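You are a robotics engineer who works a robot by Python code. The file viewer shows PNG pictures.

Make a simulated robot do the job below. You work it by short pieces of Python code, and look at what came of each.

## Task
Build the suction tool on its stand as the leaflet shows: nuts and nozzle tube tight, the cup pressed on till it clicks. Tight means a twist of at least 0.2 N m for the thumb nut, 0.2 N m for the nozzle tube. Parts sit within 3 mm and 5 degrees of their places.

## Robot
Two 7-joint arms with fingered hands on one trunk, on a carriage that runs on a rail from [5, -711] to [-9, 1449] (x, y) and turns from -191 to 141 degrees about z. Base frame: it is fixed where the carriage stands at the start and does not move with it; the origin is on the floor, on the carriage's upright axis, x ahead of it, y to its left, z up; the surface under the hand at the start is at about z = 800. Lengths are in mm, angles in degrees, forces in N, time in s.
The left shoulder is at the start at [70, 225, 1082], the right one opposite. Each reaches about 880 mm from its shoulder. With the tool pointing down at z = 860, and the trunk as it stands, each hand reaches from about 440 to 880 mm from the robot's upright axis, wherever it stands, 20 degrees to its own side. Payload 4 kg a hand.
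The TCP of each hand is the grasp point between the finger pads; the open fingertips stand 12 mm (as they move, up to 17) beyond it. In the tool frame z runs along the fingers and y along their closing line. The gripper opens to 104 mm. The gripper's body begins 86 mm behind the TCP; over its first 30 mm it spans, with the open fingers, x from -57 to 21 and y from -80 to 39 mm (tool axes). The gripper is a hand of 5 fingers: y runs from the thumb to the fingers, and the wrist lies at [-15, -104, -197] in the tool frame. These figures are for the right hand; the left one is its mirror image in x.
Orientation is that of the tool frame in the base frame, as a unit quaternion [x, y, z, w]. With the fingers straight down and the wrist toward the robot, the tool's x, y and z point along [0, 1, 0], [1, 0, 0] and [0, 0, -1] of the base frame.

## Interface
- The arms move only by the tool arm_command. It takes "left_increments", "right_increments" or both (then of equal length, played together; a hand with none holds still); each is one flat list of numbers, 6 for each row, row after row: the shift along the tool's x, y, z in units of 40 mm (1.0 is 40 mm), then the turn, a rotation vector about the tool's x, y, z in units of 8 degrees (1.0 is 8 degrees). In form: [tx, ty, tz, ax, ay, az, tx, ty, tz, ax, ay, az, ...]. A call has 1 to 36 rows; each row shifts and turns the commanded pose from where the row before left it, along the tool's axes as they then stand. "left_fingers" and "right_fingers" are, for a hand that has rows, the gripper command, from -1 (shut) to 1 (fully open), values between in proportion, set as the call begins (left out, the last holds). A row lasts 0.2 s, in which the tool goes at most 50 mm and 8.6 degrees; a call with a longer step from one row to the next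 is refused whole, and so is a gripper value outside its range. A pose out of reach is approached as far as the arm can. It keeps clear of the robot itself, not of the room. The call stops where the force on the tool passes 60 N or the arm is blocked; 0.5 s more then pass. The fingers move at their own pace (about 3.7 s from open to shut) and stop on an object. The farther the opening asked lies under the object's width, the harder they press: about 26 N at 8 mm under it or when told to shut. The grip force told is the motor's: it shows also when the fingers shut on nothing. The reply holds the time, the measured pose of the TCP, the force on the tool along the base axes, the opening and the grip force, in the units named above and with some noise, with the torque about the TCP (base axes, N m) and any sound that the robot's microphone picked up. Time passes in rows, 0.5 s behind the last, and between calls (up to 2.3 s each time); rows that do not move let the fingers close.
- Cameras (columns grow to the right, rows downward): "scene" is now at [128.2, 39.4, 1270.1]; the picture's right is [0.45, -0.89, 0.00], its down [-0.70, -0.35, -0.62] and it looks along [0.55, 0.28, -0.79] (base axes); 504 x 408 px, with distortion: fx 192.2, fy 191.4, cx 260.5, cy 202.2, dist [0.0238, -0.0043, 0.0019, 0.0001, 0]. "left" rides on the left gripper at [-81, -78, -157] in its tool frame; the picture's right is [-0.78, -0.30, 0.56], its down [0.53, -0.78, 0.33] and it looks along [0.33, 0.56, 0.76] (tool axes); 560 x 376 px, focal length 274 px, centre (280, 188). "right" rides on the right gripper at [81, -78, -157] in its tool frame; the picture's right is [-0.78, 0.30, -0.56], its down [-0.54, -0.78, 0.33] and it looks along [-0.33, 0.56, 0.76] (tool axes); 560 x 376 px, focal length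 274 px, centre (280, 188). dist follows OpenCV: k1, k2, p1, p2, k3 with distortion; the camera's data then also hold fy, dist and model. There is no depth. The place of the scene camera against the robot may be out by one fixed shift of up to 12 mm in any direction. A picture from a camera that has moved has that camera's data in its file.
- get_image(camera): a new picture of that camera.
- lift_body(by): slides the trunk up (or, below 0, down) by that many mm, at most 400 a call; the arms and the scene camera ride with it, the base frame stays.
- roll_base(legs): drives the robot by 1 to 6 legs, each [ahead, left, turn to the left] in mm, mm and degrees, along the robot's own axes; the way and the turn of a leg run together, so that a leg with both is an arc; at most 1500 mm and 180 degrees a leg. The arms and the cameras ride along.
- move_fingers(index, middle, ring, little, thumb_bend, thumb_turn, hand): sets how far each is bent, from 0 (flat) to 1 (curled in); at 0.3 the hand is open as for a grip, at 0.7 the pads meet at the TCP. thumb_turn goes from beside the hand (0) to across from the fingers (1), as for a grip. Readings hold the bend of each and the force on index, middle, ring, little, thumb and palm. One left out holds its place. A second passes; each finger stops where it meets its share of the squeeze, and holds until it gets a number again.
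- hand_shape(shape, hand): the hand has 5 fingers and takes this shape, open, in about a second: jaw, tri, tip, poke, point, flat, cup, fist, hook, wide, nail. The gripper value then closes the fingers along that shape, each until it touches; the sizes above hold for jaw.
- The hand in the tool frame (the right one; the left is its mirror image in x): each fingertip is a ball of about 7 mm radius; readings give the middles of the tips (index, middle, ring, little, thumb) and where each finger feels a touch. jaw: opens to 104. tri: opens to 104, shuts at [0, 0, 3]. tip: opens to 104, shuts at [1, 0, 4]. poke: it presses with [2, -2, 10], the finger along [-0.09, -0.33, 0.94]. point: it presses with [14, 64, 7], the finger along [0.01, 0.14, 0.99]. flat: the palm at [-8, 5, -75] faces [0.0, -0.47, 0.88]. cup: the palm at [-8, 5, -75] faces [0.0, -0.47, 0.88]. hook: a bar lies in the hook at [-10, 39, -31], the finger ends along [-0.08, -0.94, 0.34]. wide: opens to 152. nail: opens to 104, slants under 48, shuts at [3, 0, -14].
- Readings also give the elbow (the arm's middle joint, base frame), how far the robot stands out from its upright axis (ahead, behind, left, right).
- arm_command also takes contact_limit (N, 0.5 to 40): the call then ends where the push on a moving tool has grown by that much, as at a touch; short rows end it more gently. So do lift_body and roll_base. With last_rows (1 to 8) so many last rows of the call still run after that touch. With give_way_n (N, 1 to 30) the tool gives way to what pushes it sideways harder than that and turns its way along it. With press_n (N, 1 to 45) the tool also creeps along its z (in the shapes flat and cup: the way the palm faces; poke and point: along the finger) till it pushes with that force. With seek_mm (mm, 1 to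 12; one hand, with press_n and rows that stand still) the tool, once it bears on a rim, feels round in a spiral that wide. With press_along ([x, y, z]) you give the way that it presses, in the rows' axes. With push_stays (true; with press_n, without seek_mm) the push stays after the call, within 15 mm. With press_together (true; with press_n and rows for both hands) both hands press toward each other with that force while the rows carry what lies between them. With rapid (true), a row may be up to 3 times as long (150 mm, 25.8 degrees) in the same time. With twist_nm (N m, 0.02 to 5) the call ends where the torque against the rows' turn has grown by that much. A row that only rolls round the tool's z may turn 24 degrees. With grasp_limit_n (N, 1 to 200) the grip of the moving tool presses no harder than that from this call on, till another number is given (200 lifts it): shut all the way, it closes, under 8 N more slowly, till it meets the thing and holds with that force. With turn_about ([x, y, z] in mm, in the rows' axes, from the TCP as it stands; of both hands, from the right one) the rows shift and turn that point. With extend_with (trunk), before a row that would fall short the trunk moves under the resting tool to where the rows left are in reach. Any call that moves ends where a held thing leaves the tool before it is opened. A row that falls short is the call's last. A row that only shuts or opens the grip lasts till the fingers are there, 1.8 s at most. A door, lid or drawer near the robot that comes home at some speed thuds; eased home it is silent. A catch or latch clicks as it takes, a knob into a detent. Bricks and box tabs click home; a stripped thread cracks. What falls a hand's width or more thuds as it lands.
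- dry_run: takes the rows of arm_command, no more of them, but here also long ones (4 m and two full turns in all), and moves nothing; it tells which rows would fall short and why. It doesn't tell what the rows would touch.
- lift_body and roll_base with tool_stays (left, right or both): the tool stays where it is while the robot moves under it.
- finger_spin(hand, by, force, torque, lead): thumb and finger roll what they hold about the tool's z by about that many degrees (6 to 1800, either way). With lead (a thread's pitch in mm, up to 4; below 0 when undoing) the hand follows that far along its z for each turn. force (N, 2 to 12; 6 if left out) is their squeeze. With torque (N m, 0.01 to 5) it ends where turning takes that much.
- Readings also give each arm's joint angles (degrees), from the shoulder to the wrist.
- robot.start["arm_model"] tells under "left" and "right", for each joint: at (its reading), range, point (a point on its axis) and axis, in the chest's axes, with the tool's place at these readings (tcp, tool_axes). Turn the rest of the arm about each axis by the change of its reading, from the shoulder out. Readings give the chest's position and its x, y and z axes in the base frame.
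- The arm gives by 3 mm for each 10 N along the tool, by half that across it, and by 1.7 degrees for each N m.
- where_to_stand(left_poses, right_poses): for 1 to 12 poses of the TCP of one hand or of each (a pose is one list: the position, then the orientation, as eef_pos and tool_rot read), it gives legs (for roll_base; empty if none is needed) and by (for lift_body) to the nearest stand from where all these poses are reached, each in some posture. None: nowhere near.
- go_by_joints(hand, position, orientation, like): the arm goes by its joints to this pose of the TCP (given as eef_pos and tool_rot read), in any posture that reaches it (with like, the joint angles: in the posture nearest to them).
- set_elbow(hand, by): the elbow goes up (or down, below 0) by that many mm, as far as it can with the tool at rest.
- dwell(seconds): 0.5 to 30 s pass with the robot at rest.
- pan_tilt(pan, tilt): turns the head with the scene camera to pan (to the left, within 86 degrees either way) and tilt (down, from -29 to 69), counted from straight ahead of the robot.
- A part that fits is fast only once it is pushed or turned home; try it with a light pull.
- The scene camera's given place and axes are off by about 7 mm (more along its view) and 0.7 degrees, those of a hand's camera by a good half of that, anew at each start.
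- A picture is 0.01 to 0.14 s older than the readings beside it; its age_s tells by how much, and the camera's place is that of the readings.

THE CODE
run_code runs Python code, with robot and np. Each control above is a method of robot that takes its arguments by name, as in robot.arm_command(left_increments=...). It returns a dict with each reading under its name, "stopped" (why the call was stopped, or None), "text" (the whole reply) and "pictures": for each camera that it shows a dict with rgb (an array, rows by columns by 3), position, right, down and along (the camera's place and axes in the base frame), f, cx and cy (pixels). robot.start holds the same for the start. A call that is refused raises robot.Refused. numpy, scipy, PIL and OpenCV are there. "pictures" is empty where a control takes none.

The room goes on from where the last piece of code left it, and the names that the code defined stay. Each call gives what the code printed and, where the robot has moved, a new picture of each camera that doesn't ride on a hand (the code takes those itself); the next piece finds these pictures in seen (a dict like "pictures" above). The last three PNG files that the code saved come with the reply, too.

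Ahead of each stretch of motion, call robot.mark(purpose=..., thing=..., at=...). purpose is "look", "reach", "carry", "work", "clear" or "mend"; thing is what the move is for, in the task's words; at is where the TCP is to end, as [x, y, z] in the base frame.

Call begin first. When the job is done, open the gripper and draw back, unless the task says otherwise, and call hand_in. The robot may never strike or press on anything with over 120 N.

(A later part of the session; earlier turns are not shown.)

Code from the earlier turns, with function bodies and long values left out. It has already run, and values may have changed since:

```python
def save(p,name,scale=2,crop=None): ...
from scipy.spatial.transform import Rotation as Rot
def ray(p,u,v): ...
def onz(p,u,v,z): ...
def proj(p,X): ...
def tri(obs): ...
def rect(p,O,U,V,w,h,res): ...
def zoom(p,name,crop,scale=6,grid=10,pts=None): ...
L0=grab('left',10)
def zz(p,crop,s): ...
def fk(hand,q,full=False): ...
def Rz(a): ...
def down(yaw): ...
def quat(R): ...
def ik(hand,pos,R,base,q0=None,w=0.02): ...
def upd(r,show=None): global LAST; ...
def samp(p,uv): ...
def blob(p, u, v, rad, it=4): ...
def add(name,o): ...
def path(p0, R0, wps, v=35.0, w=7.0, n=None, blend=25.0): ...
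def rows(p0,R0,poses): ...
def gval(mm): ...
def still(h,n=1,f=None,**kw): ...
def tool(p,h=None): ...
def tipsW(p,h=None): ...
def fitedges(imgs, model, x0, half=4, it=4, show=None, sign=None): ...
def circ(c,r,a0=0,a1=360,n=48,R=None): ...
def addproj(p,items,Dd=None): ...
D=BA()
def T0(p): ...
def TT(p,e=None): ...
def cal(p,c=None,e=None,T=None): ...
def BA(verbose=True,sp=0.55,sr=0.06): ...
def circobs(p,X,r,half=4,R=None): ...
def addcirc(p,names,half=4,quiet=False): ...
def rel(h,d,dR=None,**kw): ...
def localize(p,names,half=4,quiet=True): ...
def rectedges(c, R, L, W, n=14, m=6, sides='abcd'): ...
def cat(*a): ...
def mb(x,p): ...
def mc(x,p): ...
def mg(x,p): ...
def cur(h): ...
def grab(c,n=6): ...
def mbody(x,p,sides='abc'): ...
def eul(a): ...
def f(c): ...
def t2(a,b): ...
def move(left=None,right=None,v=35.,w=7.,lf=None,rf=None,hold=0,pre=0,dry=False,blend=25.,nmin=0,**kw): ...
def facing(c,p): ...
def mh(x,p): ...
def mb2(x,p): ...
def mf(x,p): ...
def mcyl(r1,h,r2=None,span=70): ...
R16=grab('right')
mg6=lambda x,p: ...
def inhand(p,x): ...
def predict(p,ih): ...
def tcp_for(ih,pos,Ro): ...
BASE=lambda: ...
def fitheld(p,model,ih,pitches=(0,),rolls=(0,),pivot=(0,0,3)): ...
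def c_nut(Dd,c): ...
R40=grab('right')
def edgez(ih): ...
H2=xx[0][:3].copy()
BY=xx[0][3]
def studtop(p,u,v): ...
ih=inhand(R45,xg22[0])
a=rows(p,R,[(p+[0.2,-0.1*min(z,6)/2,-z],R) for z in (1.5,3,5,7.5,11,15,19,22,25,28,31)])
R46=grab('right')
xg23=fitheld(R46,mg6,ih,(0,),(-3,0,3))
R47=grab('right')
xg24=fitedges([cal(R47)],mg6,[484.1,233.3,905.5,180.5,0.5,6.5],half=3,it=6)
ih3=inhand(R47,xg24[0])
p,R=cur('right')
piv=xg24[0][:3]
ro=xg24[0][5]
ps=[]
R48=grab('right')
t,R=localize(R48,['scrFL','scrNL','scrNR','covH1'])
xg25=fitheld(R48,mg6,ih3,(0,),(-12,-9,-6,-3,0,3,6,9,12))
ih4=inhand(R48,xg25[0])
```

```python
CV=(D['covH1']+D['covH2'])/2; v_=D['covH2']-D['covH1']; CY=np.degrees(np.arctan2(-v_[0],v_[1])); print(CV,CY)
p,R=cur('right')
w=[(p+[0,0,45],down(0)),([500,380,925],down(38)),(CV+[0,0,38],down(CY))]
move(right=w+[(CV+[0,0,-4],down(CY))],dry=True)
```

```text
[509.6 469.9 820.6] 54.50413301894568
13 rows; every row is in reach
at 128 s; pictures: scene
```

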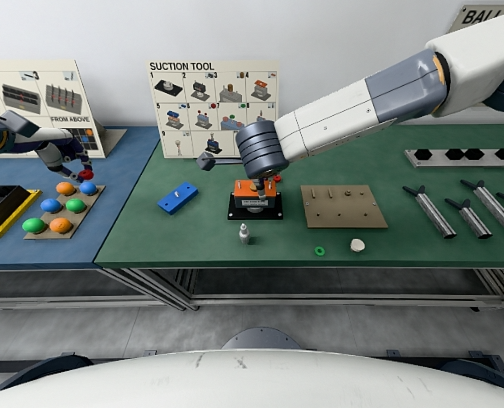

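```python
robot.mark(purpose='clear',thing='gasket',at=[485,222,930])
r=move(right=[(p+[0,8,45],down(0))],rf=64,pre=1,grasp_limit_n=200,v=30)
R49=grab('right'); t,R=localize(R49,['scrFL','scrNL','scrNR','covH1'])
x_=fitedges([cal(R49)],lambda x,p:rectedges(np.r_[H2[:2],x[0]],eul([BY,x[1],x[2]]),110.7,56.9),[882,0,0],half=3);print('gasket top z, tilt',x_)
robot.mark(purpose='reach',thing='cover',at=[509.6,469.9,817])
r=move(right=[([500,380,925],down(38)),(CV+[0,0,40],down(CY))],rf=78)
R50=grab('right')
zoom(R49,'a.png',(90,150,340,360),4);save(R50,'b.png',2)
```

```text
t 130.2 stopped: None
  * left_touch [[-1.4, 10.8, 3.8], None, None, None, [-1.4, -14.1, 3.4]]
  * right joints allow a turn about the tool's z of [300.0, -60.0]
  right pos [482.8, 218.8, 930.8] ypr [-0.16  0.32 -0.  ] F [-0.6, -0.1, 0.6] T [-0.03, -0.04, 0.02] open 63.7 grip 0.1
    ff [0.1, 0.0, 0.1, 0.0, 0.0, 0.0] tips [[8.9, 38.4, 4.5], [-9.3, 39.1, 4.6], [-25.5, -7.7, -56.5], [-37.1, -8.4, -61.6], [-0.2, -40.1, 2.9]] q [116.6, 18.2, -108.4, 116.5, -108.6, 75.3, -77.9]

loc [('scrFL', 0.1), ('scrNL', 0.1), ('scrNR', 0.2), ('covH1', 0.1)] E [-0.55  0.33 -0.03 -0.    0.01  0.06] TCP [482.5 219.9 930.6] ypr [-0.1   0.46  0.07]
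gasket top z, tilt (array([878.8,  -2. ,   0.6]), 0.08, 55)
t 132.7 stopped: None
  * left_touch [[-1.7, 10.8, 3.9], None, None, None, [-1.6, -13.5, 2.0]]
  * right joints allow a turn about the tool's z of [50.0, -10.0]
  right pos [512.9, 469.6, 859.9] ypr [54.47  0.11 -0.03] F [-0.3, 0.4, 0.1] T [0.02, -0.03, 0.0] open 77.3 grip 0.0
    ff [0.0, 0.0, 0.0, 0.0, 0.1, 0.0] tips [[8.1, 45.7, 4.3], [-9.7, 45.3, 4.1], [-25.5, -7.7, -56.5], [-37.1, -8.4, -61.6], [-0.1, -47.7, 3.2]] q [87.9, -9.5, -92.9, 72.6, -111.0, 55.0, -145.9]
at 133 s; pictures: scene, a.png, b.png
```

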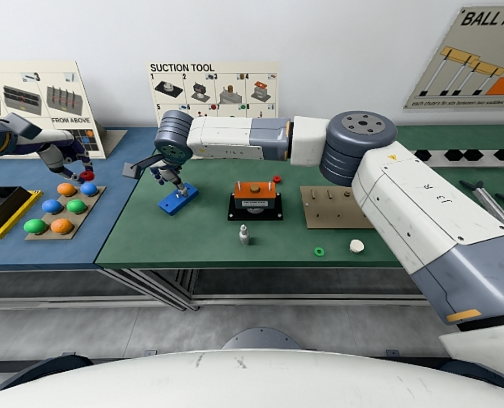

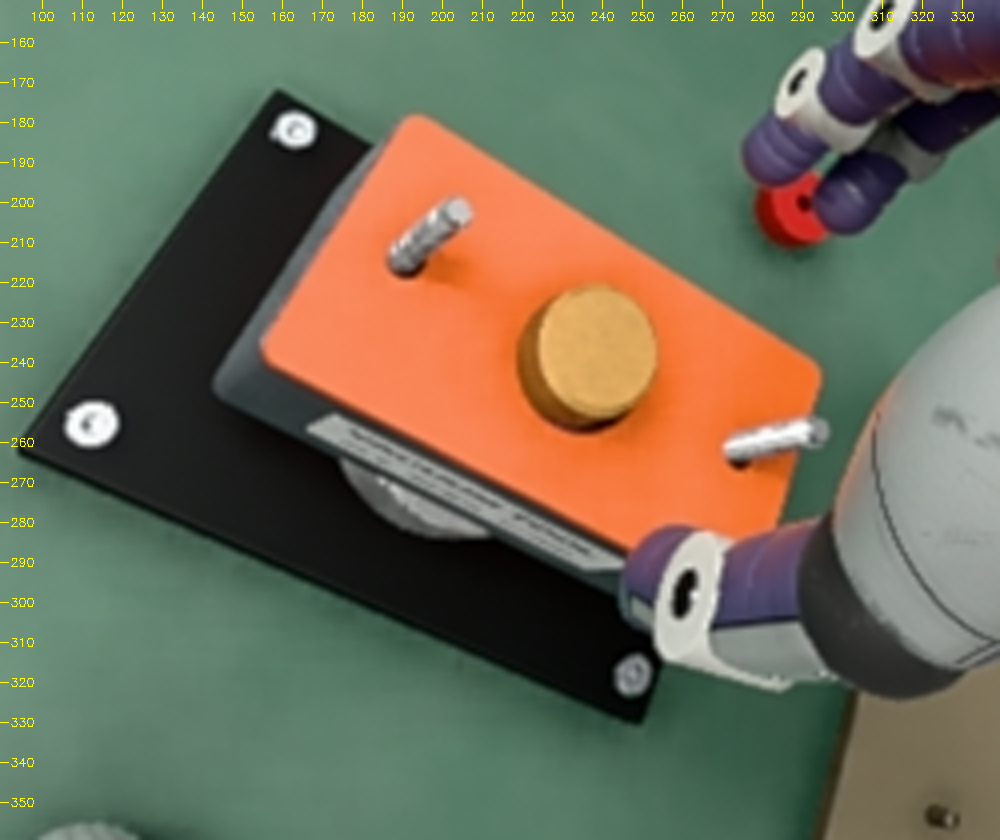

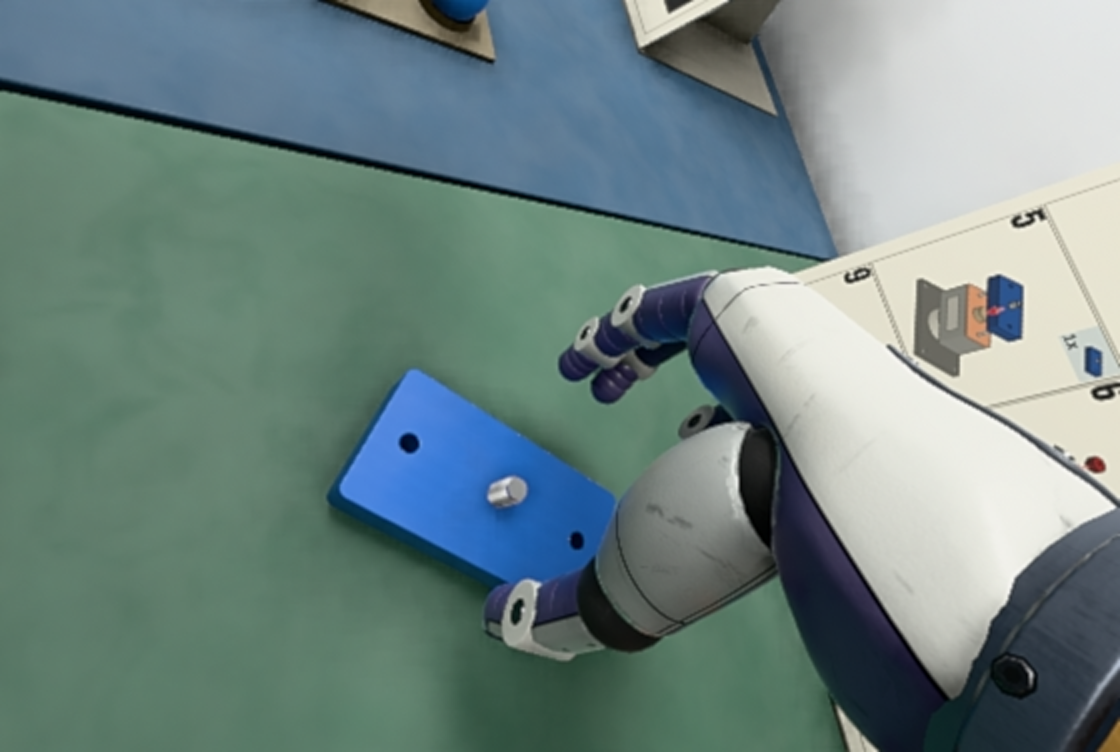

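```python
x_=fitedges([cal(R49)],lambda x,p:rectedges(x[:3],eul(x[3:]),110.7,56.9),[483.6,233,882,.4,0,0],half=3,it=6);print('gasket',x_)
def mcov(x,p):
    R=eul(x[3:6]); c=x[:3]
    return cat(rectedges(c,R,CD[0],CD[1],sides='abc'),circ(c+R@[0,41,0],CD[2],R=R,n=20),circ(c-R@[0,41,0],CD[2],R=R,n=20),rectedges(c-R@[0,0,CD[3]],R,110,56,sides='bc'))
def mcov_free(x,p):
    global CD
    CD=x[4:]; return mcov(np.r_[x[:4],0,0],p) if p['cam']=='right' else cat(rectedges(x[:3],Rz(x[3]),x[4],x[5]),circ(x[:3]+Rz(x[3])@[0,41,0],x[6],n=20),circ(x[:3]-Rz(x[3])@[0,41,0],x[6],n=20))
t,R=localize(R50,['covH1','covH2'])
xc=fitedges([cal(R50),cal(L0)],mcov_free,[*CV,CY,110.4,56.4,3.6,19.5],half=3,it=6); CD=xc[0][4:].copy(); print('cover',np.array2string(xc[0],precision=2),xc[1:])
q=cal(R50)
print('stud',fitedges([q],lambda x,p:circ([*xc[0][:2],x[0]],x[1],n=24),[835,4],half=2))
zoom(q,'a.png',(150,170,320,310),6,pts=np.r_[mcov(np.r_[xc[0][:4],0,0],None)[0],circ(xc[0][:3],5,n=12)[0],circ(xc[0][:3]+[0,0,15],4,n=12)[0]])
r=move(right=[(np.r_[xc[0][:2],817.0],down(xc[0][3]))],v=16,rf=70)
r=still('right',2,f=0,grasp_limit_n=18)
R51=grab('right')
xc1=fitedges([cal(R51)],mcov,np.r_[xc[0][:4],0,0],half=4,it=6);ihc=inhand(R51,xc1[0]);print(xc1,ihc[0])
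zoom(cal(R51),'b.png',(150,140,360,330),4,pts=mcov(xc1[0],None)[0]);
```

```text
gasket (array([483.2, 232.2, 881.4,  -0.2,  -0.3,  -0.5]), 0.02, 76)

loc [('covH1', 0.2), ('covH2', 0.2)] E [ 0.35 -0.32 -0.26 -0.    0.    0.01] TCP [512.9 470.  860.2] ypr [54.5   0.11  0.02]
cover [509.73 469.83 820.49  54.43 110.77  56.47   3.42  20.29] (0.2, 256)
stud (array([834.9,   4.6]), 0.1, 20)
t 134.0 stopped: None
  * left_touch [[-0.9, 11.2, 3.6], None, None, None, [-1.0, -13.9, 3.3]]
  * right joints allow a turn about the tool's z of [50.0, -10.0]
  right pos [508.2, 470.5, 814.4] ypr [54.47 -0.14 -0.44] F [-0.4, -0.2, 1.0] T [0.02, -0.01, -0.03] open 67.6 grip 0.1
    ff [0.0, 0.0, 0.0, 0.0, 0.0, 0.0] tips [[8.3, 41.8, 4.3], [-9.2, 41.8, 4.0], [-25.5, -7.7, -56.5], [-35.7, -8.4, -61.5], [-0.2, -43.5, 2.2]] q [82.3, -9.5, -93.2, 72.9, -117.6, 54.2, -144.6]
t 135.7 stopped: None
  * left_mean force [0.04, -0.06, -0.11]
  * left_touch [[-1.5, 10.9, 5.0], None, None, None, [-0.9, -13.7, 2.5]]
  * right_mean force [-0.12, 0.14, 0.07]
  * right_touch [[8.3, 28.9, 4.8], [-8.2, 28.5, 3.9], None, None, [-0.2, -27.5, 2.6]]
  * right joints allow a turn about the tool's z of [50.0, -10.0]
  right pos [508.4, 470.6, 814.4] ypr [54.47 -0.14 -0.44] F [-0.6, -0.2, -0.6] T [-0.04, 0.01, 0.0] open 49.2 grip 17.8
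    ff [8.4, 8.3, 0.0, 0.1, 16.8, 0.0] tips [[8.1, 31.9, 3.3], [-9.4, 32.3, 4.3], [-25.5, -7.0, -63.2], [-36.1, -6.6, -68.5], [-0.2, -32.5, 4.0]] q [82.3, -9.5, -93.2, 72.8, -117.5, 54.2, -144.7]
(array([509.9, 470. , 818.8,  54.5,   0.1,   0.2]), 0.1, 106) [-1.5  0.6 -4. ]
at 136 s; pictures: scene, a.png, b.png
```

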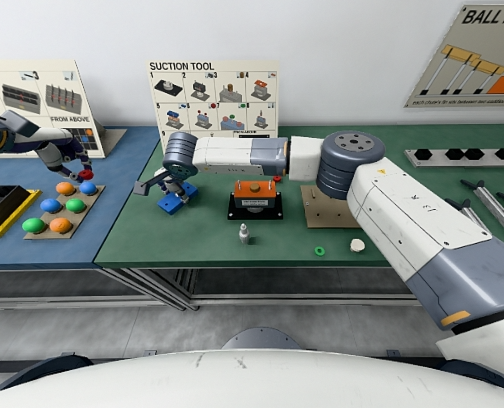

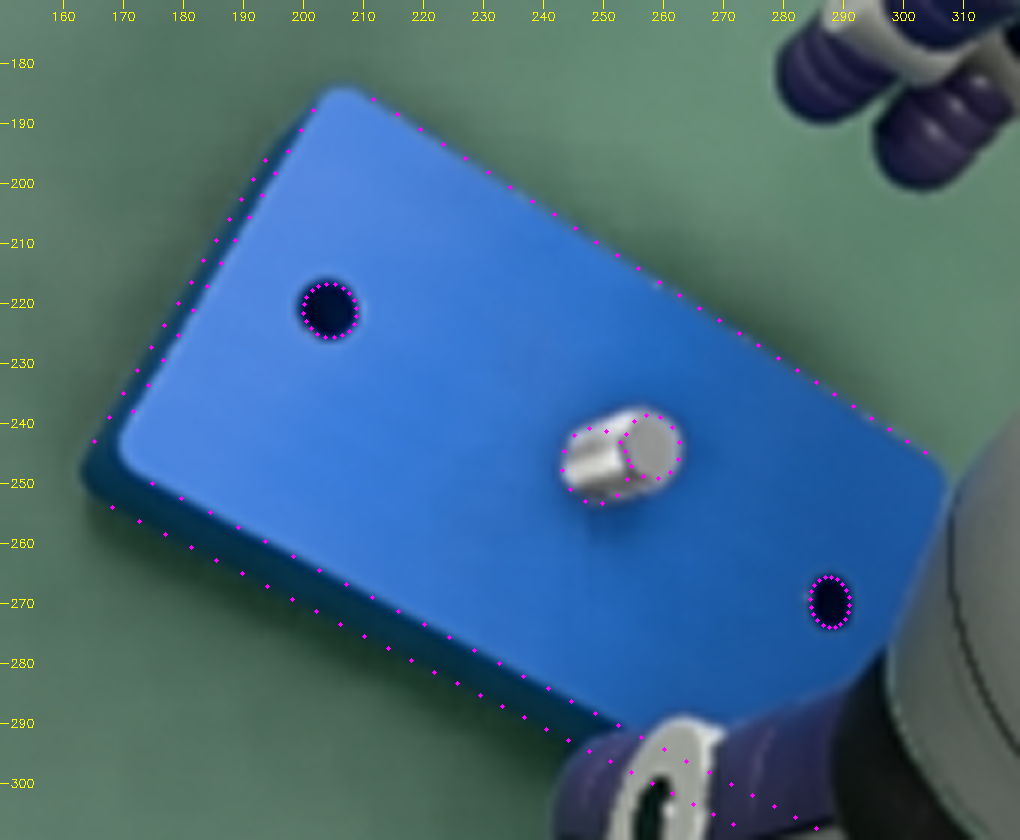

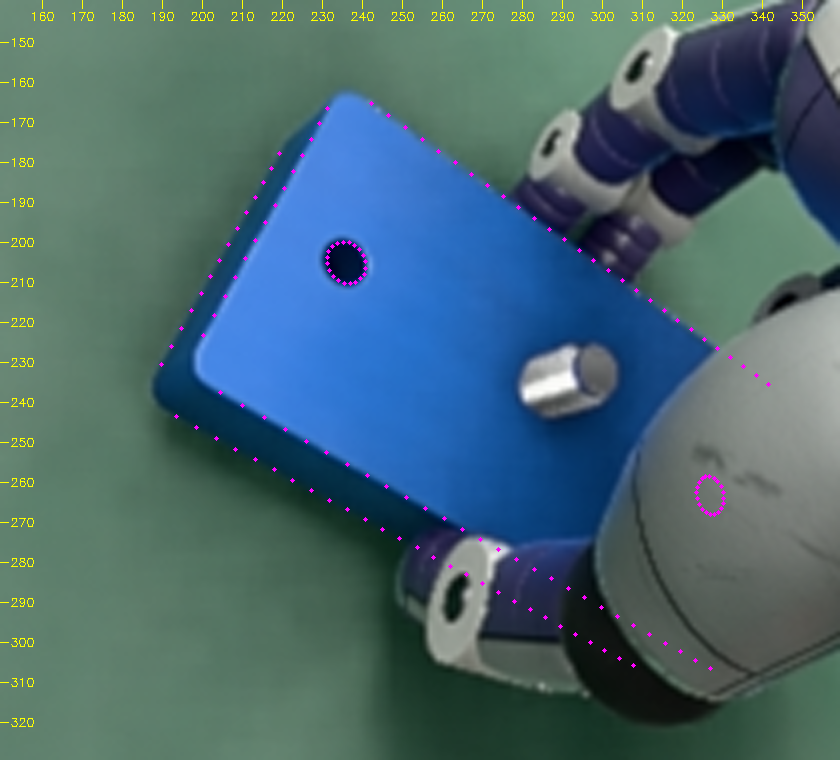

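```python
def mcov(x,p):
    R=eul(x[3:6]); c=x[:3]
    P,T=cat(rectedges(c,R,CD[0],CD[1],sides='abc'),circ(c+R@[0,41,0],CD[2],R=R,n=24),rectedges(c-R@[0,0,CD[3]],R,110,56,sides='bc'),circ(c+R@[0,0,14.5],4.6,-130,40,16,R=R),circ(c,5,70,200,12,R=R))
    l=(P-c)@R; k=~(((l[:,0]<-25)&(l[:,1]<10))|((l[:,0]>25)&(l[:,1]<-30)))
    return P[k],T[k]
print(fitedges([cal(R50)],mcov,np.r_[xc[0][:4],0,0],half=2,it=5))
xc1=fitedges([cal(R51)],mcov,xc1[0],half=3,it=6);print(xc1,inhand(R51,xc1[0])[0])
xc2=fitedges([cal(R51)],lambda x,p:mcov(np.r_[x[:2],820.3,x[2],0,0],p),[*xc1[0][:2],54.4],half=3,it=6);xc2=np.r_[xc2[0][:2],820.3,xc2[0][2],0,0];ihc=inhand(R51,xc2);print(xc2,ihc[0])
robot.mark(purpose='carry',thing='cover',at=[484,234.5,896])
p,R=cur('right')
a=(p+[0,-10,85],R); b=tcp_for(ihc,[492,330,955],Rz(22)); c=tcp_for(ihc,[485,243,952],Rz(BY+1)); d=tcp_for(ihc,[*H2[:2],937],Rz(BY))
r=move(right=[a,b,c,d],v=28,w=7)
R52=grab('right'); t,R=localize(R52,['scrFL','scrNL','scrNR'])
xc3=fitedges([cal(R52)],mcov,predict(R52,ihc),half=3,it=6);print(xc3,inhand(R52,xc3[0])[0],'pred',predict(R52,ihc))
zoom(cal(R52),'b.png',(100,140,360,360),4,pts=mcov(xc3[0],None)[0]);
```

```text
(array([509.8, 469.9, 820.5,  54.4,   0.2,  -0.3]), 0.1, 112)
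(array([509.7, 469.8, 819.3,  54.4,   0.2,   0.1]), 0.1, 123) [-1.4  0.4 -4.4]
[509.2 469.5 820.3  54.2   0.    0. ] [-1.2 -0.2 -5.4]
t 138.8 stopped: None
  * left_touch [[-0.7, 10.6, 4.0], None, None, None, [-1.5, -14.1, 3.2]]
  * right_touch [[7.5, 27.3, 3.2], [-8.7, 28.2, 4.6], None, None, [0.2, -28.6, 2.5]]
  * right joints allow a turn about the tool's z of [300.0, -60.0]
  right pos [483.1, 233.1, 932.6] ypr [ 0.49  0.16 -0.16] F [-0.4, 0.2, -2.3] T [0.01, 0.0, 0.01] open 48.3 grip 18.1
    ff [8.6, 8.3, 0.1, 0.0, 16.7, 0.1] tips [[8.1, 31.9, 3.3], [-9.4, 32.3, 4.3], [-25.1, -5.7, -64.8], [-37.1, -5.9, -69.9], [-0.2, -32.5, 4.0]] q [97.3, 18.7, -88.5, 114.8, -118.8, 93.9, -86.1]

loc [('scrFL', 0.0), ('scrNL', 0.1), ('scrNR', 0.1)] E [ 0.55  1.57  0.15  0.01 -0.01  0.  ] TCP [483.7 234.1 933.3] ypr [ 0.46  0.16 -0.17]
(array([484.2, 232.7, 937.3,   0.3,  -0.4,   0.2]), 0.2, 122) [-1.5  0.4 -3.9] pred [483.6 232.9 938.8   0.2   0.2   0.2]
at 139 s; pictures: scene, b.png
```

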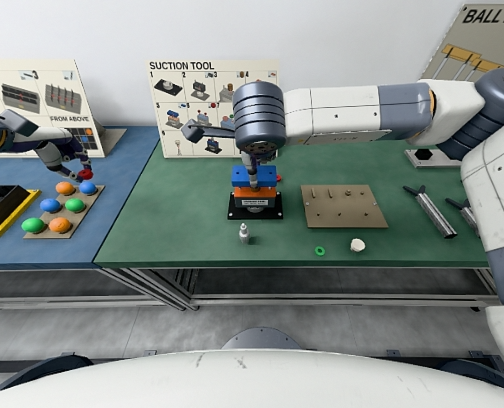

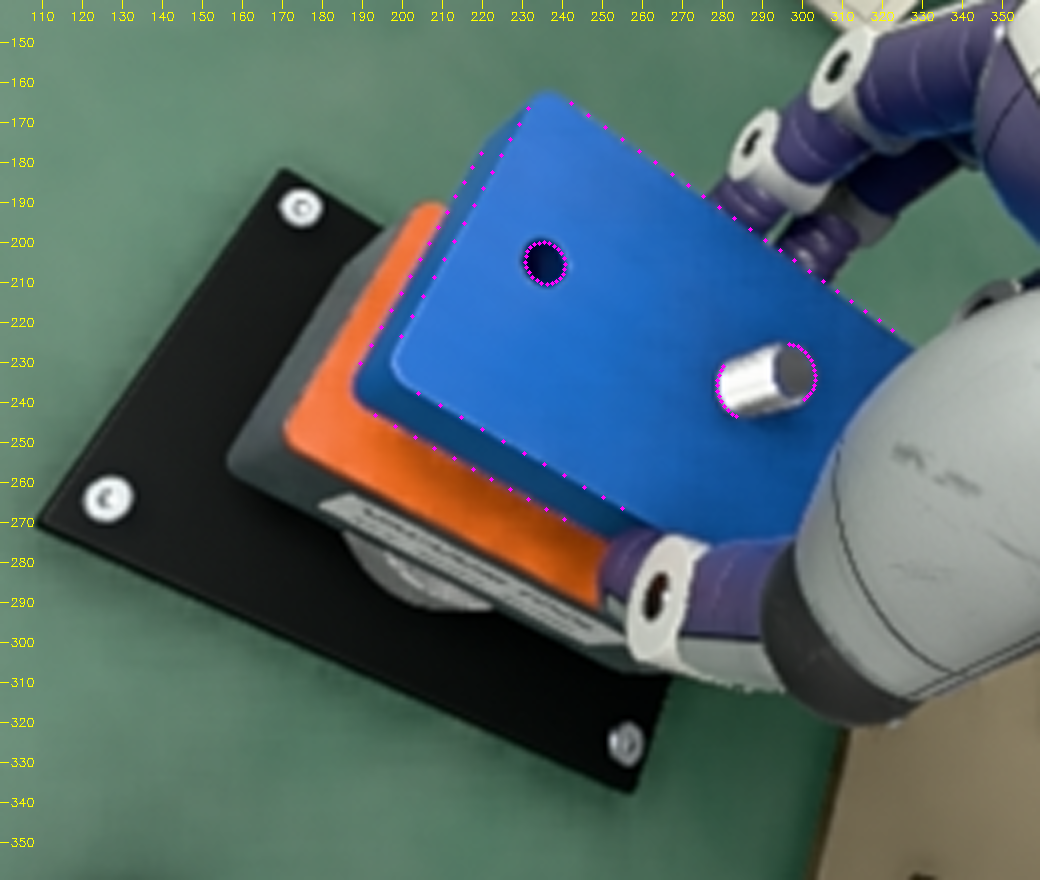

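```python
p,R=cur('right')
a=rows(p,R,[(p+[0.1-0.5*min(z/25,1),0.2-0.4*min(z/25,1),-z],R) for z in (3,5.5,8,11,15,20,25,29,33,36,38,40)])
r=upd(robot.arm_command(right_increments=a,contact_limit=8),'right')
R53=grab('right'); t,R=localize(R53,['scrFL','scrNL','scrNR'])
xc4=fitedges([cal(R53)],mcov,predict(R53,ihc),half=3,it=6);print(xc4,inhand(R53,xc4[0])[0],'pred',predict(R53,ihc))
zoom(cal(R53),'b.png',(100,140,360,360),4,pts=mcov(xc4[0],None)[0]);
```

```text
t 142.1 stopped: stopped in row 12 (right hand): the force on the tool changed by as much as was asked; the commanded pose now lies on the row's line, as far along as the tool got
  * left_touch [[-0.8, 10.6, 4.1], None, None, None, [-1.3, -14.2, 3.6]]
  * right_touch [[7.9, 27.3, 3.8], [-8.8, 27.4, 3.4], None, None, [-0.5, -28.4, 2.9]]
  * right joints allow a turn about the tool's z of [300.0, -60.0]
  * stopped in row 12 (right hand) the force on the tool changed by as much as was asked; the commanded pose now lies on the row's line, as far along as the tool got
  right pos [484.2, 233.1, 896.3] ypr [ 0.49  0.16 -0.49] F [0.1, 0.2, -2.4] T [-0.02, 0.02, -0.02] open 48.3 grip 18.2
    ff [8.6, 8.4, 0.1, 0.1, 17.1, 0.1] tips [[8.1, 31.9, 3.3], [-9.4, 32.3, 4.3], [-25.1, -5.7, -64.8], [-37.1, -5.9, -69.9], [-0.2, -32.5, 4.0]] q [94.3, 18.4, -92.0, 115.0, -123.2, 91.9, -84.4]

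loc [('scrFL', 0.1), ('scrNL', 0.1), ('scrNR', 0.1)] E [ 0.84  1.04  0.17  0.01 -0.01 -0.01] TCP [484.6 234.  897.2] ypr [ 0.51  0.24 -0.4 ]
(array([485.1, 232.7, 901.3,   0.5,  -0.1,  -0.1]), 0.19, 116) [-1.3  0.5 -4.1] pred [484.4 232.8 902.6   0.3   0.3   0. ]
at 142 s; pictures: scene, b.png
```

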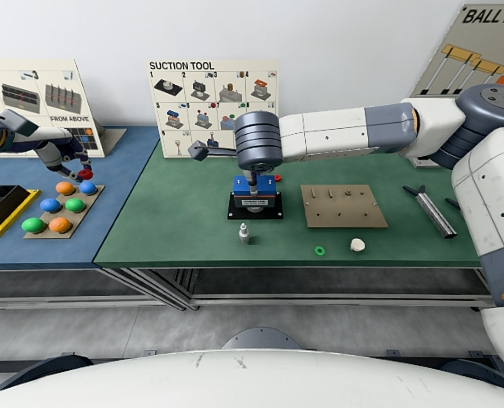

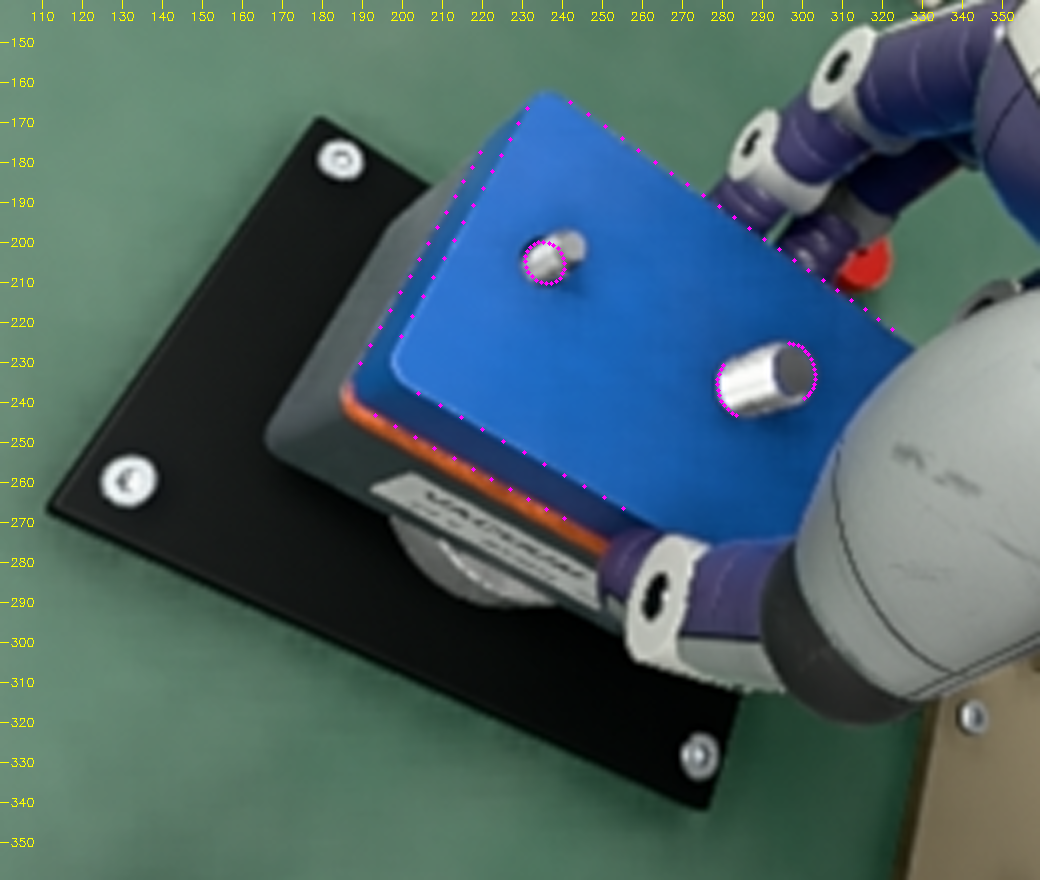

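```python
robot.mark(purpose='clear',thing='cover',at=[486,230,940])
r=rel('right',[1,-3,44],rf=64,pre=1,grasp_limit_n=200,v=30)
R54=grab('right'); t,R=localize(R54,['scrFL','scrNL','scrNR'])
xc5=fitedges([cal(R54)],mcov,np.r_[H2[:2],901.8,BY,0,0],half=3,it=6);print('cover',xc5)
N2=D['nut2'].copy()
robot.mark(purpose='reach',thing='thumb nut',at=[591.6,163.2,815])
upd(robot.hand_shape(shape='tip',hand='right'))
r=move(right=[([580,168,935],down(8)),(N2+[0.6,0,30],down(10))],rf=44,v=28,nmin=9)
R55=grab('right'); t,R=localize(R55,['scrFR','nut2'],quiet=False)
zoom(R54,'a.png',(90,150,340,370),4);save(R55,'b.png',2)
```

```text
t 144.0 stopped: None
  * left_touch [[-1.7, 11.8, 3.8], None, None, None, [-0.5, -14.1, 2.8]]
  * right joints allow a turn about the tool's z of [300.0, -60.0]
  right pos [485.8, 231.0, 939.5] ypr [ 0.49  0.16 -0.49] F [-0.3, 0.6, -0.9] T [0.03, 0.0, 0.0] open 64.4 grip 0.1
    ff [0.1, 0.0, 0.0, 0.0, 0.1, 0.0] tips [[8.2, 39.3, 4.2], [-9.0, 38.4, 4.1], [-25.4, -6.7, -55.2], [-37.2, -7.6, -62.2], [0.4, -40.1, 3.6]] q [98.1, 19.0, -88.2, 114.6, -117.9, 93.9, -86.9]

loc [('scrFL', 0.2), ('scrNL', 0.1), ('scrNR', 0.2)] E [-0.81 -0.8   0.07 -0.02  0.02  0.01] TCP [484.9 230.5 939.9] ypr [ 0.53  0.19 -0.42]
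cover (array([485. , 232.7, 901.2,   0.4,  -0.4,  -0.3]), 0.2, 120)
t 144.9 stopped: None
  * left_touch [[-1.6, 12.0, 4.0], None, None, None, [-1.4, -14.5, 2.8]]
t 147.2 stopped: None
  * left_touch [[-1.5, 11.1, 4.1], None, None, None, [-0.5, -14.4, 2.7]]
  * right joints allow a turn about the tool's z of [310.0, -40.0]
  right pos [590.1, 163.9, 848.0] ypr [10.14  0.23  0.1 ] F [0.0, 0.7, -0.1] T [0.03, 0.01, -0.01] open 43.9 grip 0.1
    ff [0.0, 0.0, 0.0, 0.0, 0.1, 0.0] tips [[-0.3, 28.4, 4.0], [-9.5, -4.4, -47.7], [-25.4, -6.7, -55.2], [-36.5, -8.0, -61.9], [0.3, -29.5, 1.9]] q [87.8, 30.1, -93.5, 101.9, -126.9, 69.9, -111.1]
scrFR -; nut2 [-0.3 -0.4  3.1] 0.04; 
loc [('nut2', 0.1)] E [ 0.27  0.37  0.01  0.   -0.    0.  ] TCP [590.  164.3 847.9] ypr [10.08  0.17  0.1 ]
at 147 s; pictures: scene, a.png, b.png
```

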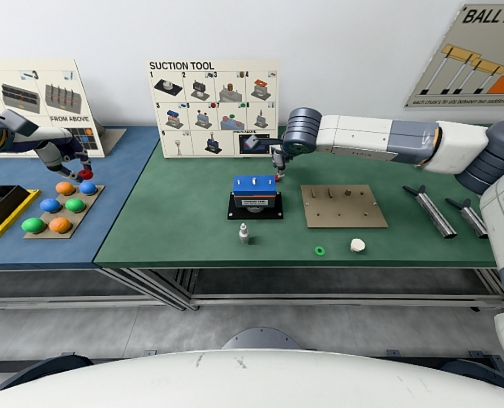

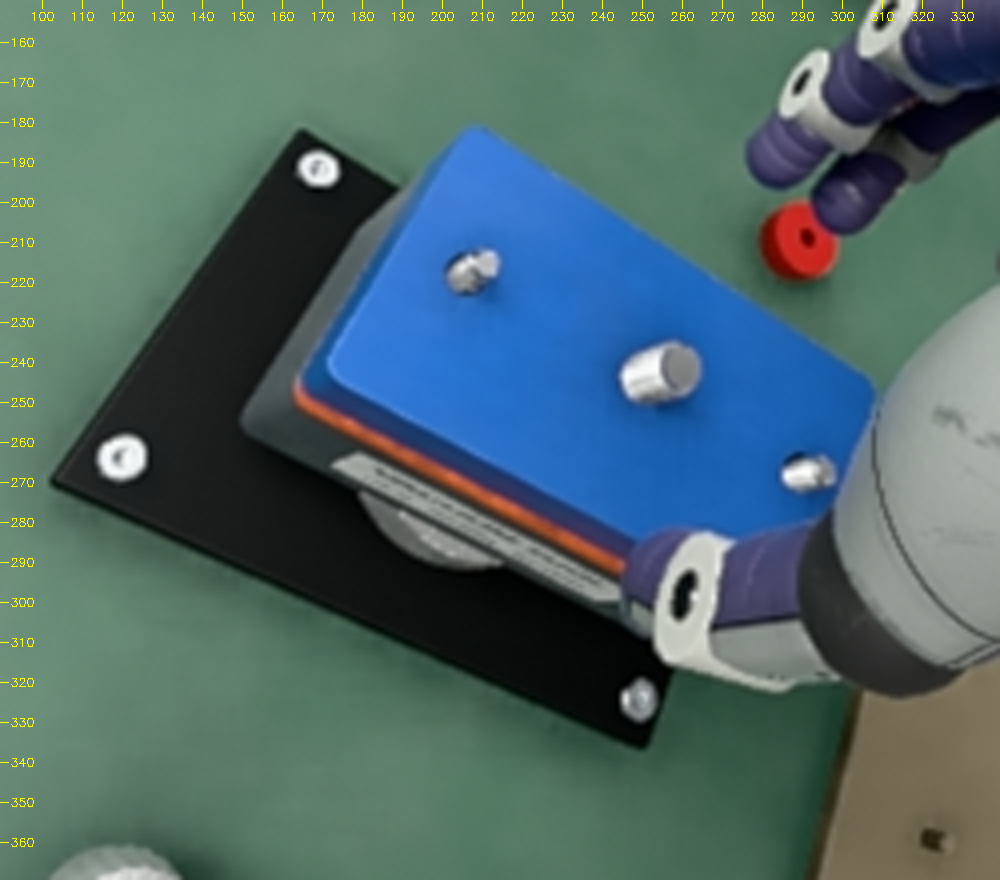

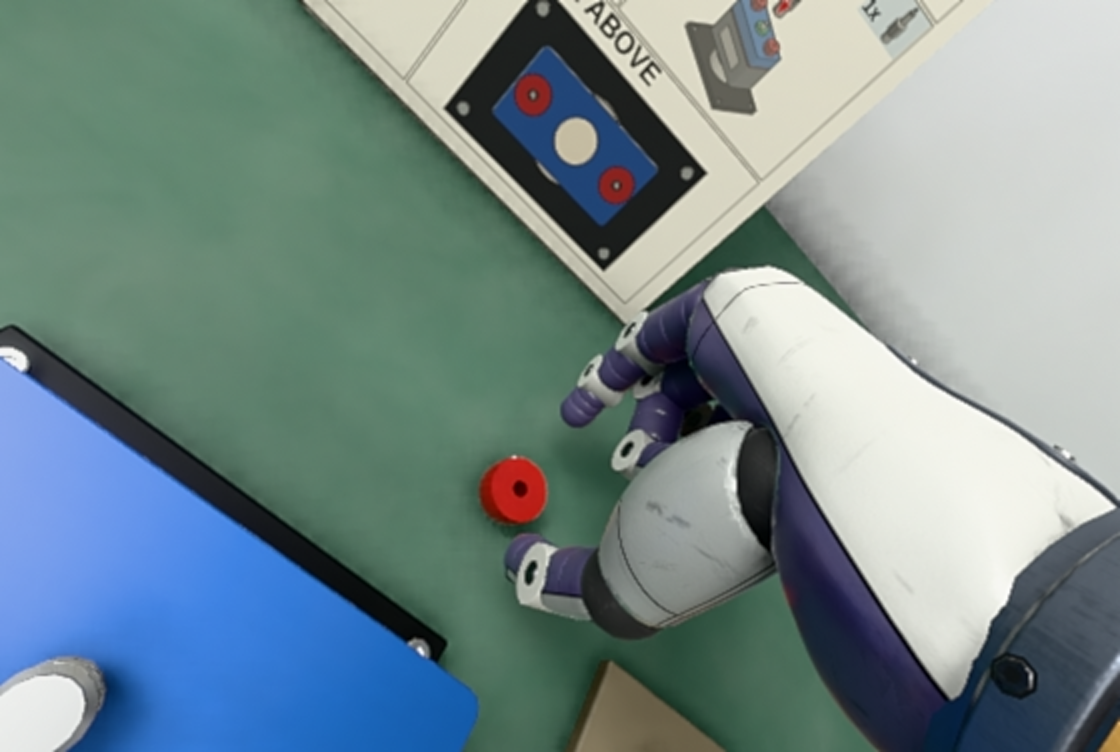

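```python
r=move(right=[(np.r_[N2[:2]+[0.7,0.3],814.8],down(10))],v=5,contact_limit=4,rf=38)
R56=grab('right'); t,R=localize(R56,['nut2'],quiet=False)
def mnut(x,p):
    Rr=eul([0,x[3],x[4]]); a=facing(x[:3],p)
    return cat(circ(x[:3],13,R=Rr),circ(x[:3],3.0,R=Rr,n=24),circ(x[:3]-Rr@[0,0,NT],13,a-60,a+60,20,R=Rr))
NT=11
for p in (R16,R40,R55,R56): print(fitedges([cal(p)],lambda x,p:cat(circ(N2,x[0]),circ(N2-[0,0,x[1]],x[0],facing(N2,p)-60,facing(N2,p)+60,20)),[13,11],half=2))
print(R.T@(N2-t))
zoom(cal(R56),'a.png',(220,170,340,310),6,pts=tipsW(R56));
```

```text
t 149.2 stopped: None
  * left_touch [[-1.1, 11.2, 3.6], None, None, None, [-1.5, -13.4, 2.6]]
  * right joints allow a turn about the tool's z of [160.0, -40.0]
  right pos [593.8, 163.0, 815.9] ypr [10.14 -0.4  -0.12] F [-0.8, -0.5, 0.6] T [0.01, 0.0, 0.01] open 36.9 grip 0.0
    ff [0.1, 0.0, 0.0, 0.1, 0.1, 0.0] tips [[0.2, 26.0, 4.0], [-9.5, -4.4, -47.7], [-25.4, -6.7, -55.2], [-36.5, -8.0, -61.9], [0.4, -26.8, 2.5]] q [84.8, 29.7, -95.2, 100.5, -131.1, 67.3, -109.8]
nut2 [-0.1 -0.9  3.1] 0.01; 
loc [('nut2', 0.1)] E [ 0.15  0.76 -0.11  0.   -0.   -0.  ] TCP [594.  164.  816.8] ypr [10.09 -0.43 -0.04]
(array([12.7, 10.6]), 0.1, 68)
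(array([12.6,  7.3]), 0.2, 66)
(array([12.5, 10.1]), 0.3, 66)
(array([12.7, 10.2]), 0.17, 65)
[-0.4 -2.5 -0.1]
at 149 s; pictures: scene, a.png
```

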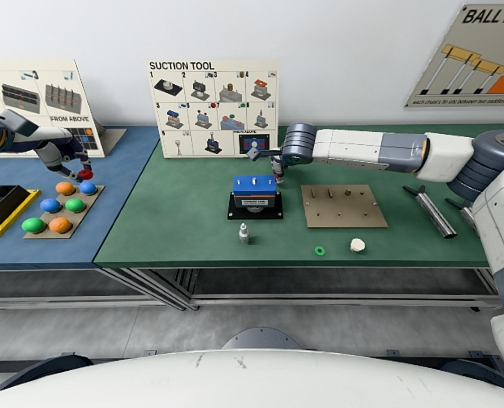

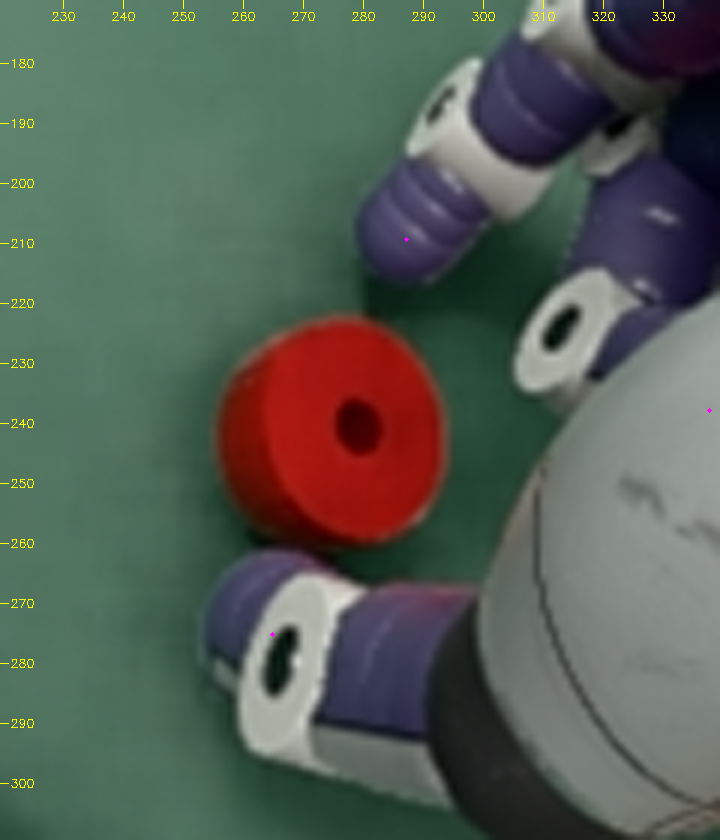

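```python
def mnut(x,p):
    Rr=eul([0,x[3],x[4]]); a=facing(x[:3],p)
    return cat(circ(x[:3],12.75,R=Rr),circ(x[:3],3.05,R=Rr,n=24),circ(x[:3]-Rr@[0,0,10.3],12.75,a-60,a+60,24,R=Rr))
def held5(p,x): t,R=TT(p); return R.T@(x[:3]-t),R.T@eul([0,x[3],x[4]])[:,2]
def pred5(p,h):
    t,R=TT(p); n=R@h[1]; return np.r_[t+R@h[0],np.degrees(np.arctan2(n[0],n[2])),np.degrees(-np.arcsin(n[1]))]
print('bias',fitedges([cal(R56)],mnut,np.r_[N2,0,0],half=2),N2)
r=rel('right',[-1.6,-0.8,-1.7],hold=3,rf=0,grasp_limit_n=8)
R57=grab('right')
xn=fitedges([cal(R57)],mnut,np.r_[N2,0,0],half=3,it=5);hn=held5(R57,xn[0]);print(xn,hn[0])
if r['right_finger forces'][0]>3:
    SL=H2+Rz(BY)@[0,41,33]; SR=H2+Rz(BY)@[0,-41,33]
    robot.mark(purpose='carry',thing='thumb nut',at=[*map(float,SR[:2]),925.])
    p,R=cur('right'); tg=SR+[0,0,16+5]-down(0)@hn[0]
    r=move(right=[(p+[-3,0,105],R),(tg+[14,-3,14],down(0)),(tg,down(0))],v=28)
    R58=grab('right'); t,R=localize(R58,['scrFL','scrNL','scrNR'])
    xn=fitedges([cal(R58)],mnut,pred5(R58,hn),half=3,it=5);print(xn,held5(R58,xn[0])[0],SR)
    zoom(cal(R58),'a.png',(60,150,340,350),4,pts=np.r_[mnut(xn[0],cal(R58))[0],circ(SR,2.2,n=8)[0],circ(SL,2.2,n=8)[0]]);
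```

```text
bias (array([591.6, 163.1, 816.8,   0.8,  -0.8]), 0.11, 93) [591.6 163.2 816.8]
t 150.5 stopped: None
  * left_mean force [0.07, 0.29, -0.17]
  * left_touch [[-2.1, 11.2, 3.8], None, None, None, [-2.0, -13.6, 3.3]]
  * right_mean force [-0.02, -0.03, 0.28]
  * right_touch [[-0.4, 15.1, 3.7], None, None, None, [1.4, -10.9, 2.6]]
  * right joints allow a turn about the tool's z of [310.0, -40.0]
  right pos [591.2, 162.8, 813.8] ypr [10.14 -0.4  -0.12] F [0.1, -0.4, 0.4] T [-0.01, -0.02, -0.03] open 23.3 grip 7.9
    ff [6.8, 0.0, 0.0, 0.1, 6.6, 0.0] tips [[0.4, 19.0, 4.0], [-9.0, -3.8, -51.3], [-24.8, -6.5, -59.2], [-35.9, -7.9, -65.7], [-0.2, -16.4, 3.3]] q [84.5, 29.9, -95.3, 101.0, -131.5, 67.3, -109.4]
(array([593.2, 163.6, 817.6,   3.1,  -1.6]), 0.19, 83) [ 0.9  2.2 -3.5]
t 152.8 stopped: None
  * left_touch [[-1.9, 10.6, 3.9], None, None, None, [-1.6, -13.2, 3.0]]
  * right_touch [[0.3, 13.6, 3.4], None, None, None, [0.8, -10.6, 3.2]]
  * right joints allow a turn about the tool's z of [300.0, -60.0]
  right pos [483.9, 190.8, 929.2] ypr [-0.32  0.32 -0.16] F [0.3, 0.2, 0.1] T [0.01, -0.06, 0.05] open 23.2 grip 8.2
    ff [6.9, 0.0, 0.0, 0.0, 6.9, 0.0] tips [[0.5, 19.0, 4.3], [-8.8, -1.6, -59.5], [-25.2, -4.2, -65.3], [-36.6, -6.4, -69.9], [0.3, -16.8, 2.2]] q [96.9, 26.0, -88.6, 119.5, -119.2, 92.8, -87.7]

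loc [('scrFL', 0.1), ('scrNL', 0.1), ('scrNR', 0.1)] E [-0.16  0.24 -0.01  0.    0.01  0.01] TCP [484.2 191.5 929.9] ypr [-0.25  0.28 -0.03]
(array([487.9, 190.7, 929.9,   2. ,   1.1]), 0.19, 85) [-0.7  3.6 -0. ] [484.4 192.3 911.8]
at 153 s; pictures: scene, a.png
```

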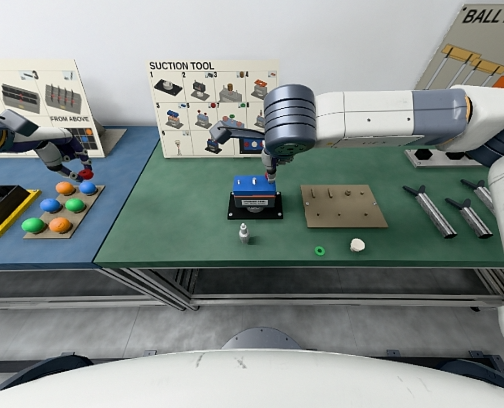

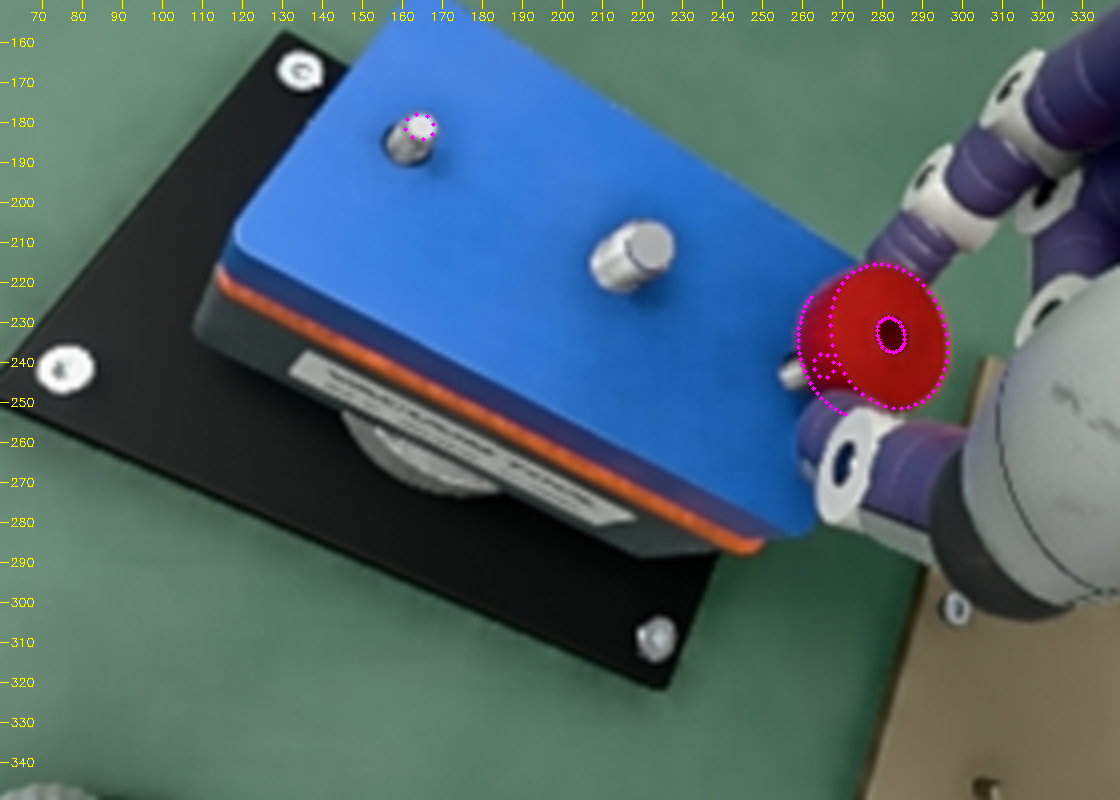

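```python
def fitnut(p,zt,h0,model=None,half=2.5):
    t,R=TT(p); model=model or mnut
    def m(x,q):
        P,T=model(np.r_[t+R@[x[0],x[1],zt],x[2:]],q)
        l=(P-t)@R; sg=1 if p['cam']=='right' else -1
        k=~((l[:,1]<h0[1]-8.5)&(l[:,0]*sg>-4)) if not hasattr(m,'k') else m.k
        m.k=k
        return P[k],T[k]
    x=fitedges([cal(p)],m,[h0[0],h0[1],0,0],half=half,it=5)
    top=t+R@[x[0][0],x[0][1],zt]; n=eul([0,*x[0][2:]])[:,2]
    return x,top,n
print(fitnut(R56,-0.1,(-.4,-2.5)))
print(fitnut(R57,-2.8,(.5,2.3)))
x,top,n=fitnut(R58,-2.8,(.5,2.3)); print(x,top,top-16*n,SR)
```

```text
((array([-0.4, -2.5, -0. , -0.3]), 0.12, 73), array([591.6, 163.1, 816.8]), array([-0.,  0.,  1.]))
((array([ 0.5,  2.5,  2. , -1.4]), 0.19, 69), array([593.6, 163.3, 816.9]), array([0., 0., 1.]))
(array([0.6, 2.2, 3.7, 1.3]), 0.2, 71) [486.4 192.1 932.7] [485.4 192.5 916.8] [484.4 192.3 911.8]
at 153 s; pictures: none, as the robot has not moved
```

```python
p,R=cur('right')
a=rows(p,R,[(p+[-1.3,-0.1,-z],R) for z in (2,4,5.5,7,8.5,10,11.5)])
r=upd(robot.arm_command(right_increments=a,contact_limit=2.5),'right')
R59=grab('right'); t,R=localize(R59,['scrFL','scrNL','scrNR'])
x,top,n=fitnut(R59,-2.8,(.5,2.3)); print(x,top,top-16*n,SR)
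zoom(cal(R59),'a.png',(200,170,340,300),6);
```

```text
t 154.5 stopped: None
  * left_touch [[-1.8, 12.0, 4.3], None, None, None, [-1.9, -12.3, 3.4]]
  * right_touch [[0.2, 14.6, 3.8], None, None, None, [0.2, -10.6, 2.5]]
  * right joints allow a turn about the tool's z of [300.0, -60.0]
  right pos [482.3, 190.0, 918.3] ypr [-0.32  0.32 -0.16] F [0.2, 1.5, -0.8] T [-0.02, -0.02, -0.06] open 23.3 grip 7.6
    ff [7.0, 0.1, 0.1, 0.0, 7.0, 0.1] tips [[0.5, 19.0, 4.3], [-8.8, -1.6, -59.5], [-25.2, -4.2, -65.3], [-36.6, -6.4, -69.9], [0.7, -16.7, 3.2]] q [95.9, 26.3, -89.6, 120.1, -120.6, 92.2, -87.1]

loc [('scrFL', 0.0), ('scrNL', 0.2), ('scrNR', 0.1)] E [-0.41 -0.1  -0.07 -0.01  0.01  0.04] TCP [482.6 190.5 918.6] ypr [-0.26  0.4  -0.1 ]
(array([1.1, 1.8, 2.8, 0.8]), 0.21, 71) [484.4 191.6 921.4] [483.6 191.8 905.4] [484.4 192.3 911.8]
at 155 s; pictures: scene, a.png
```

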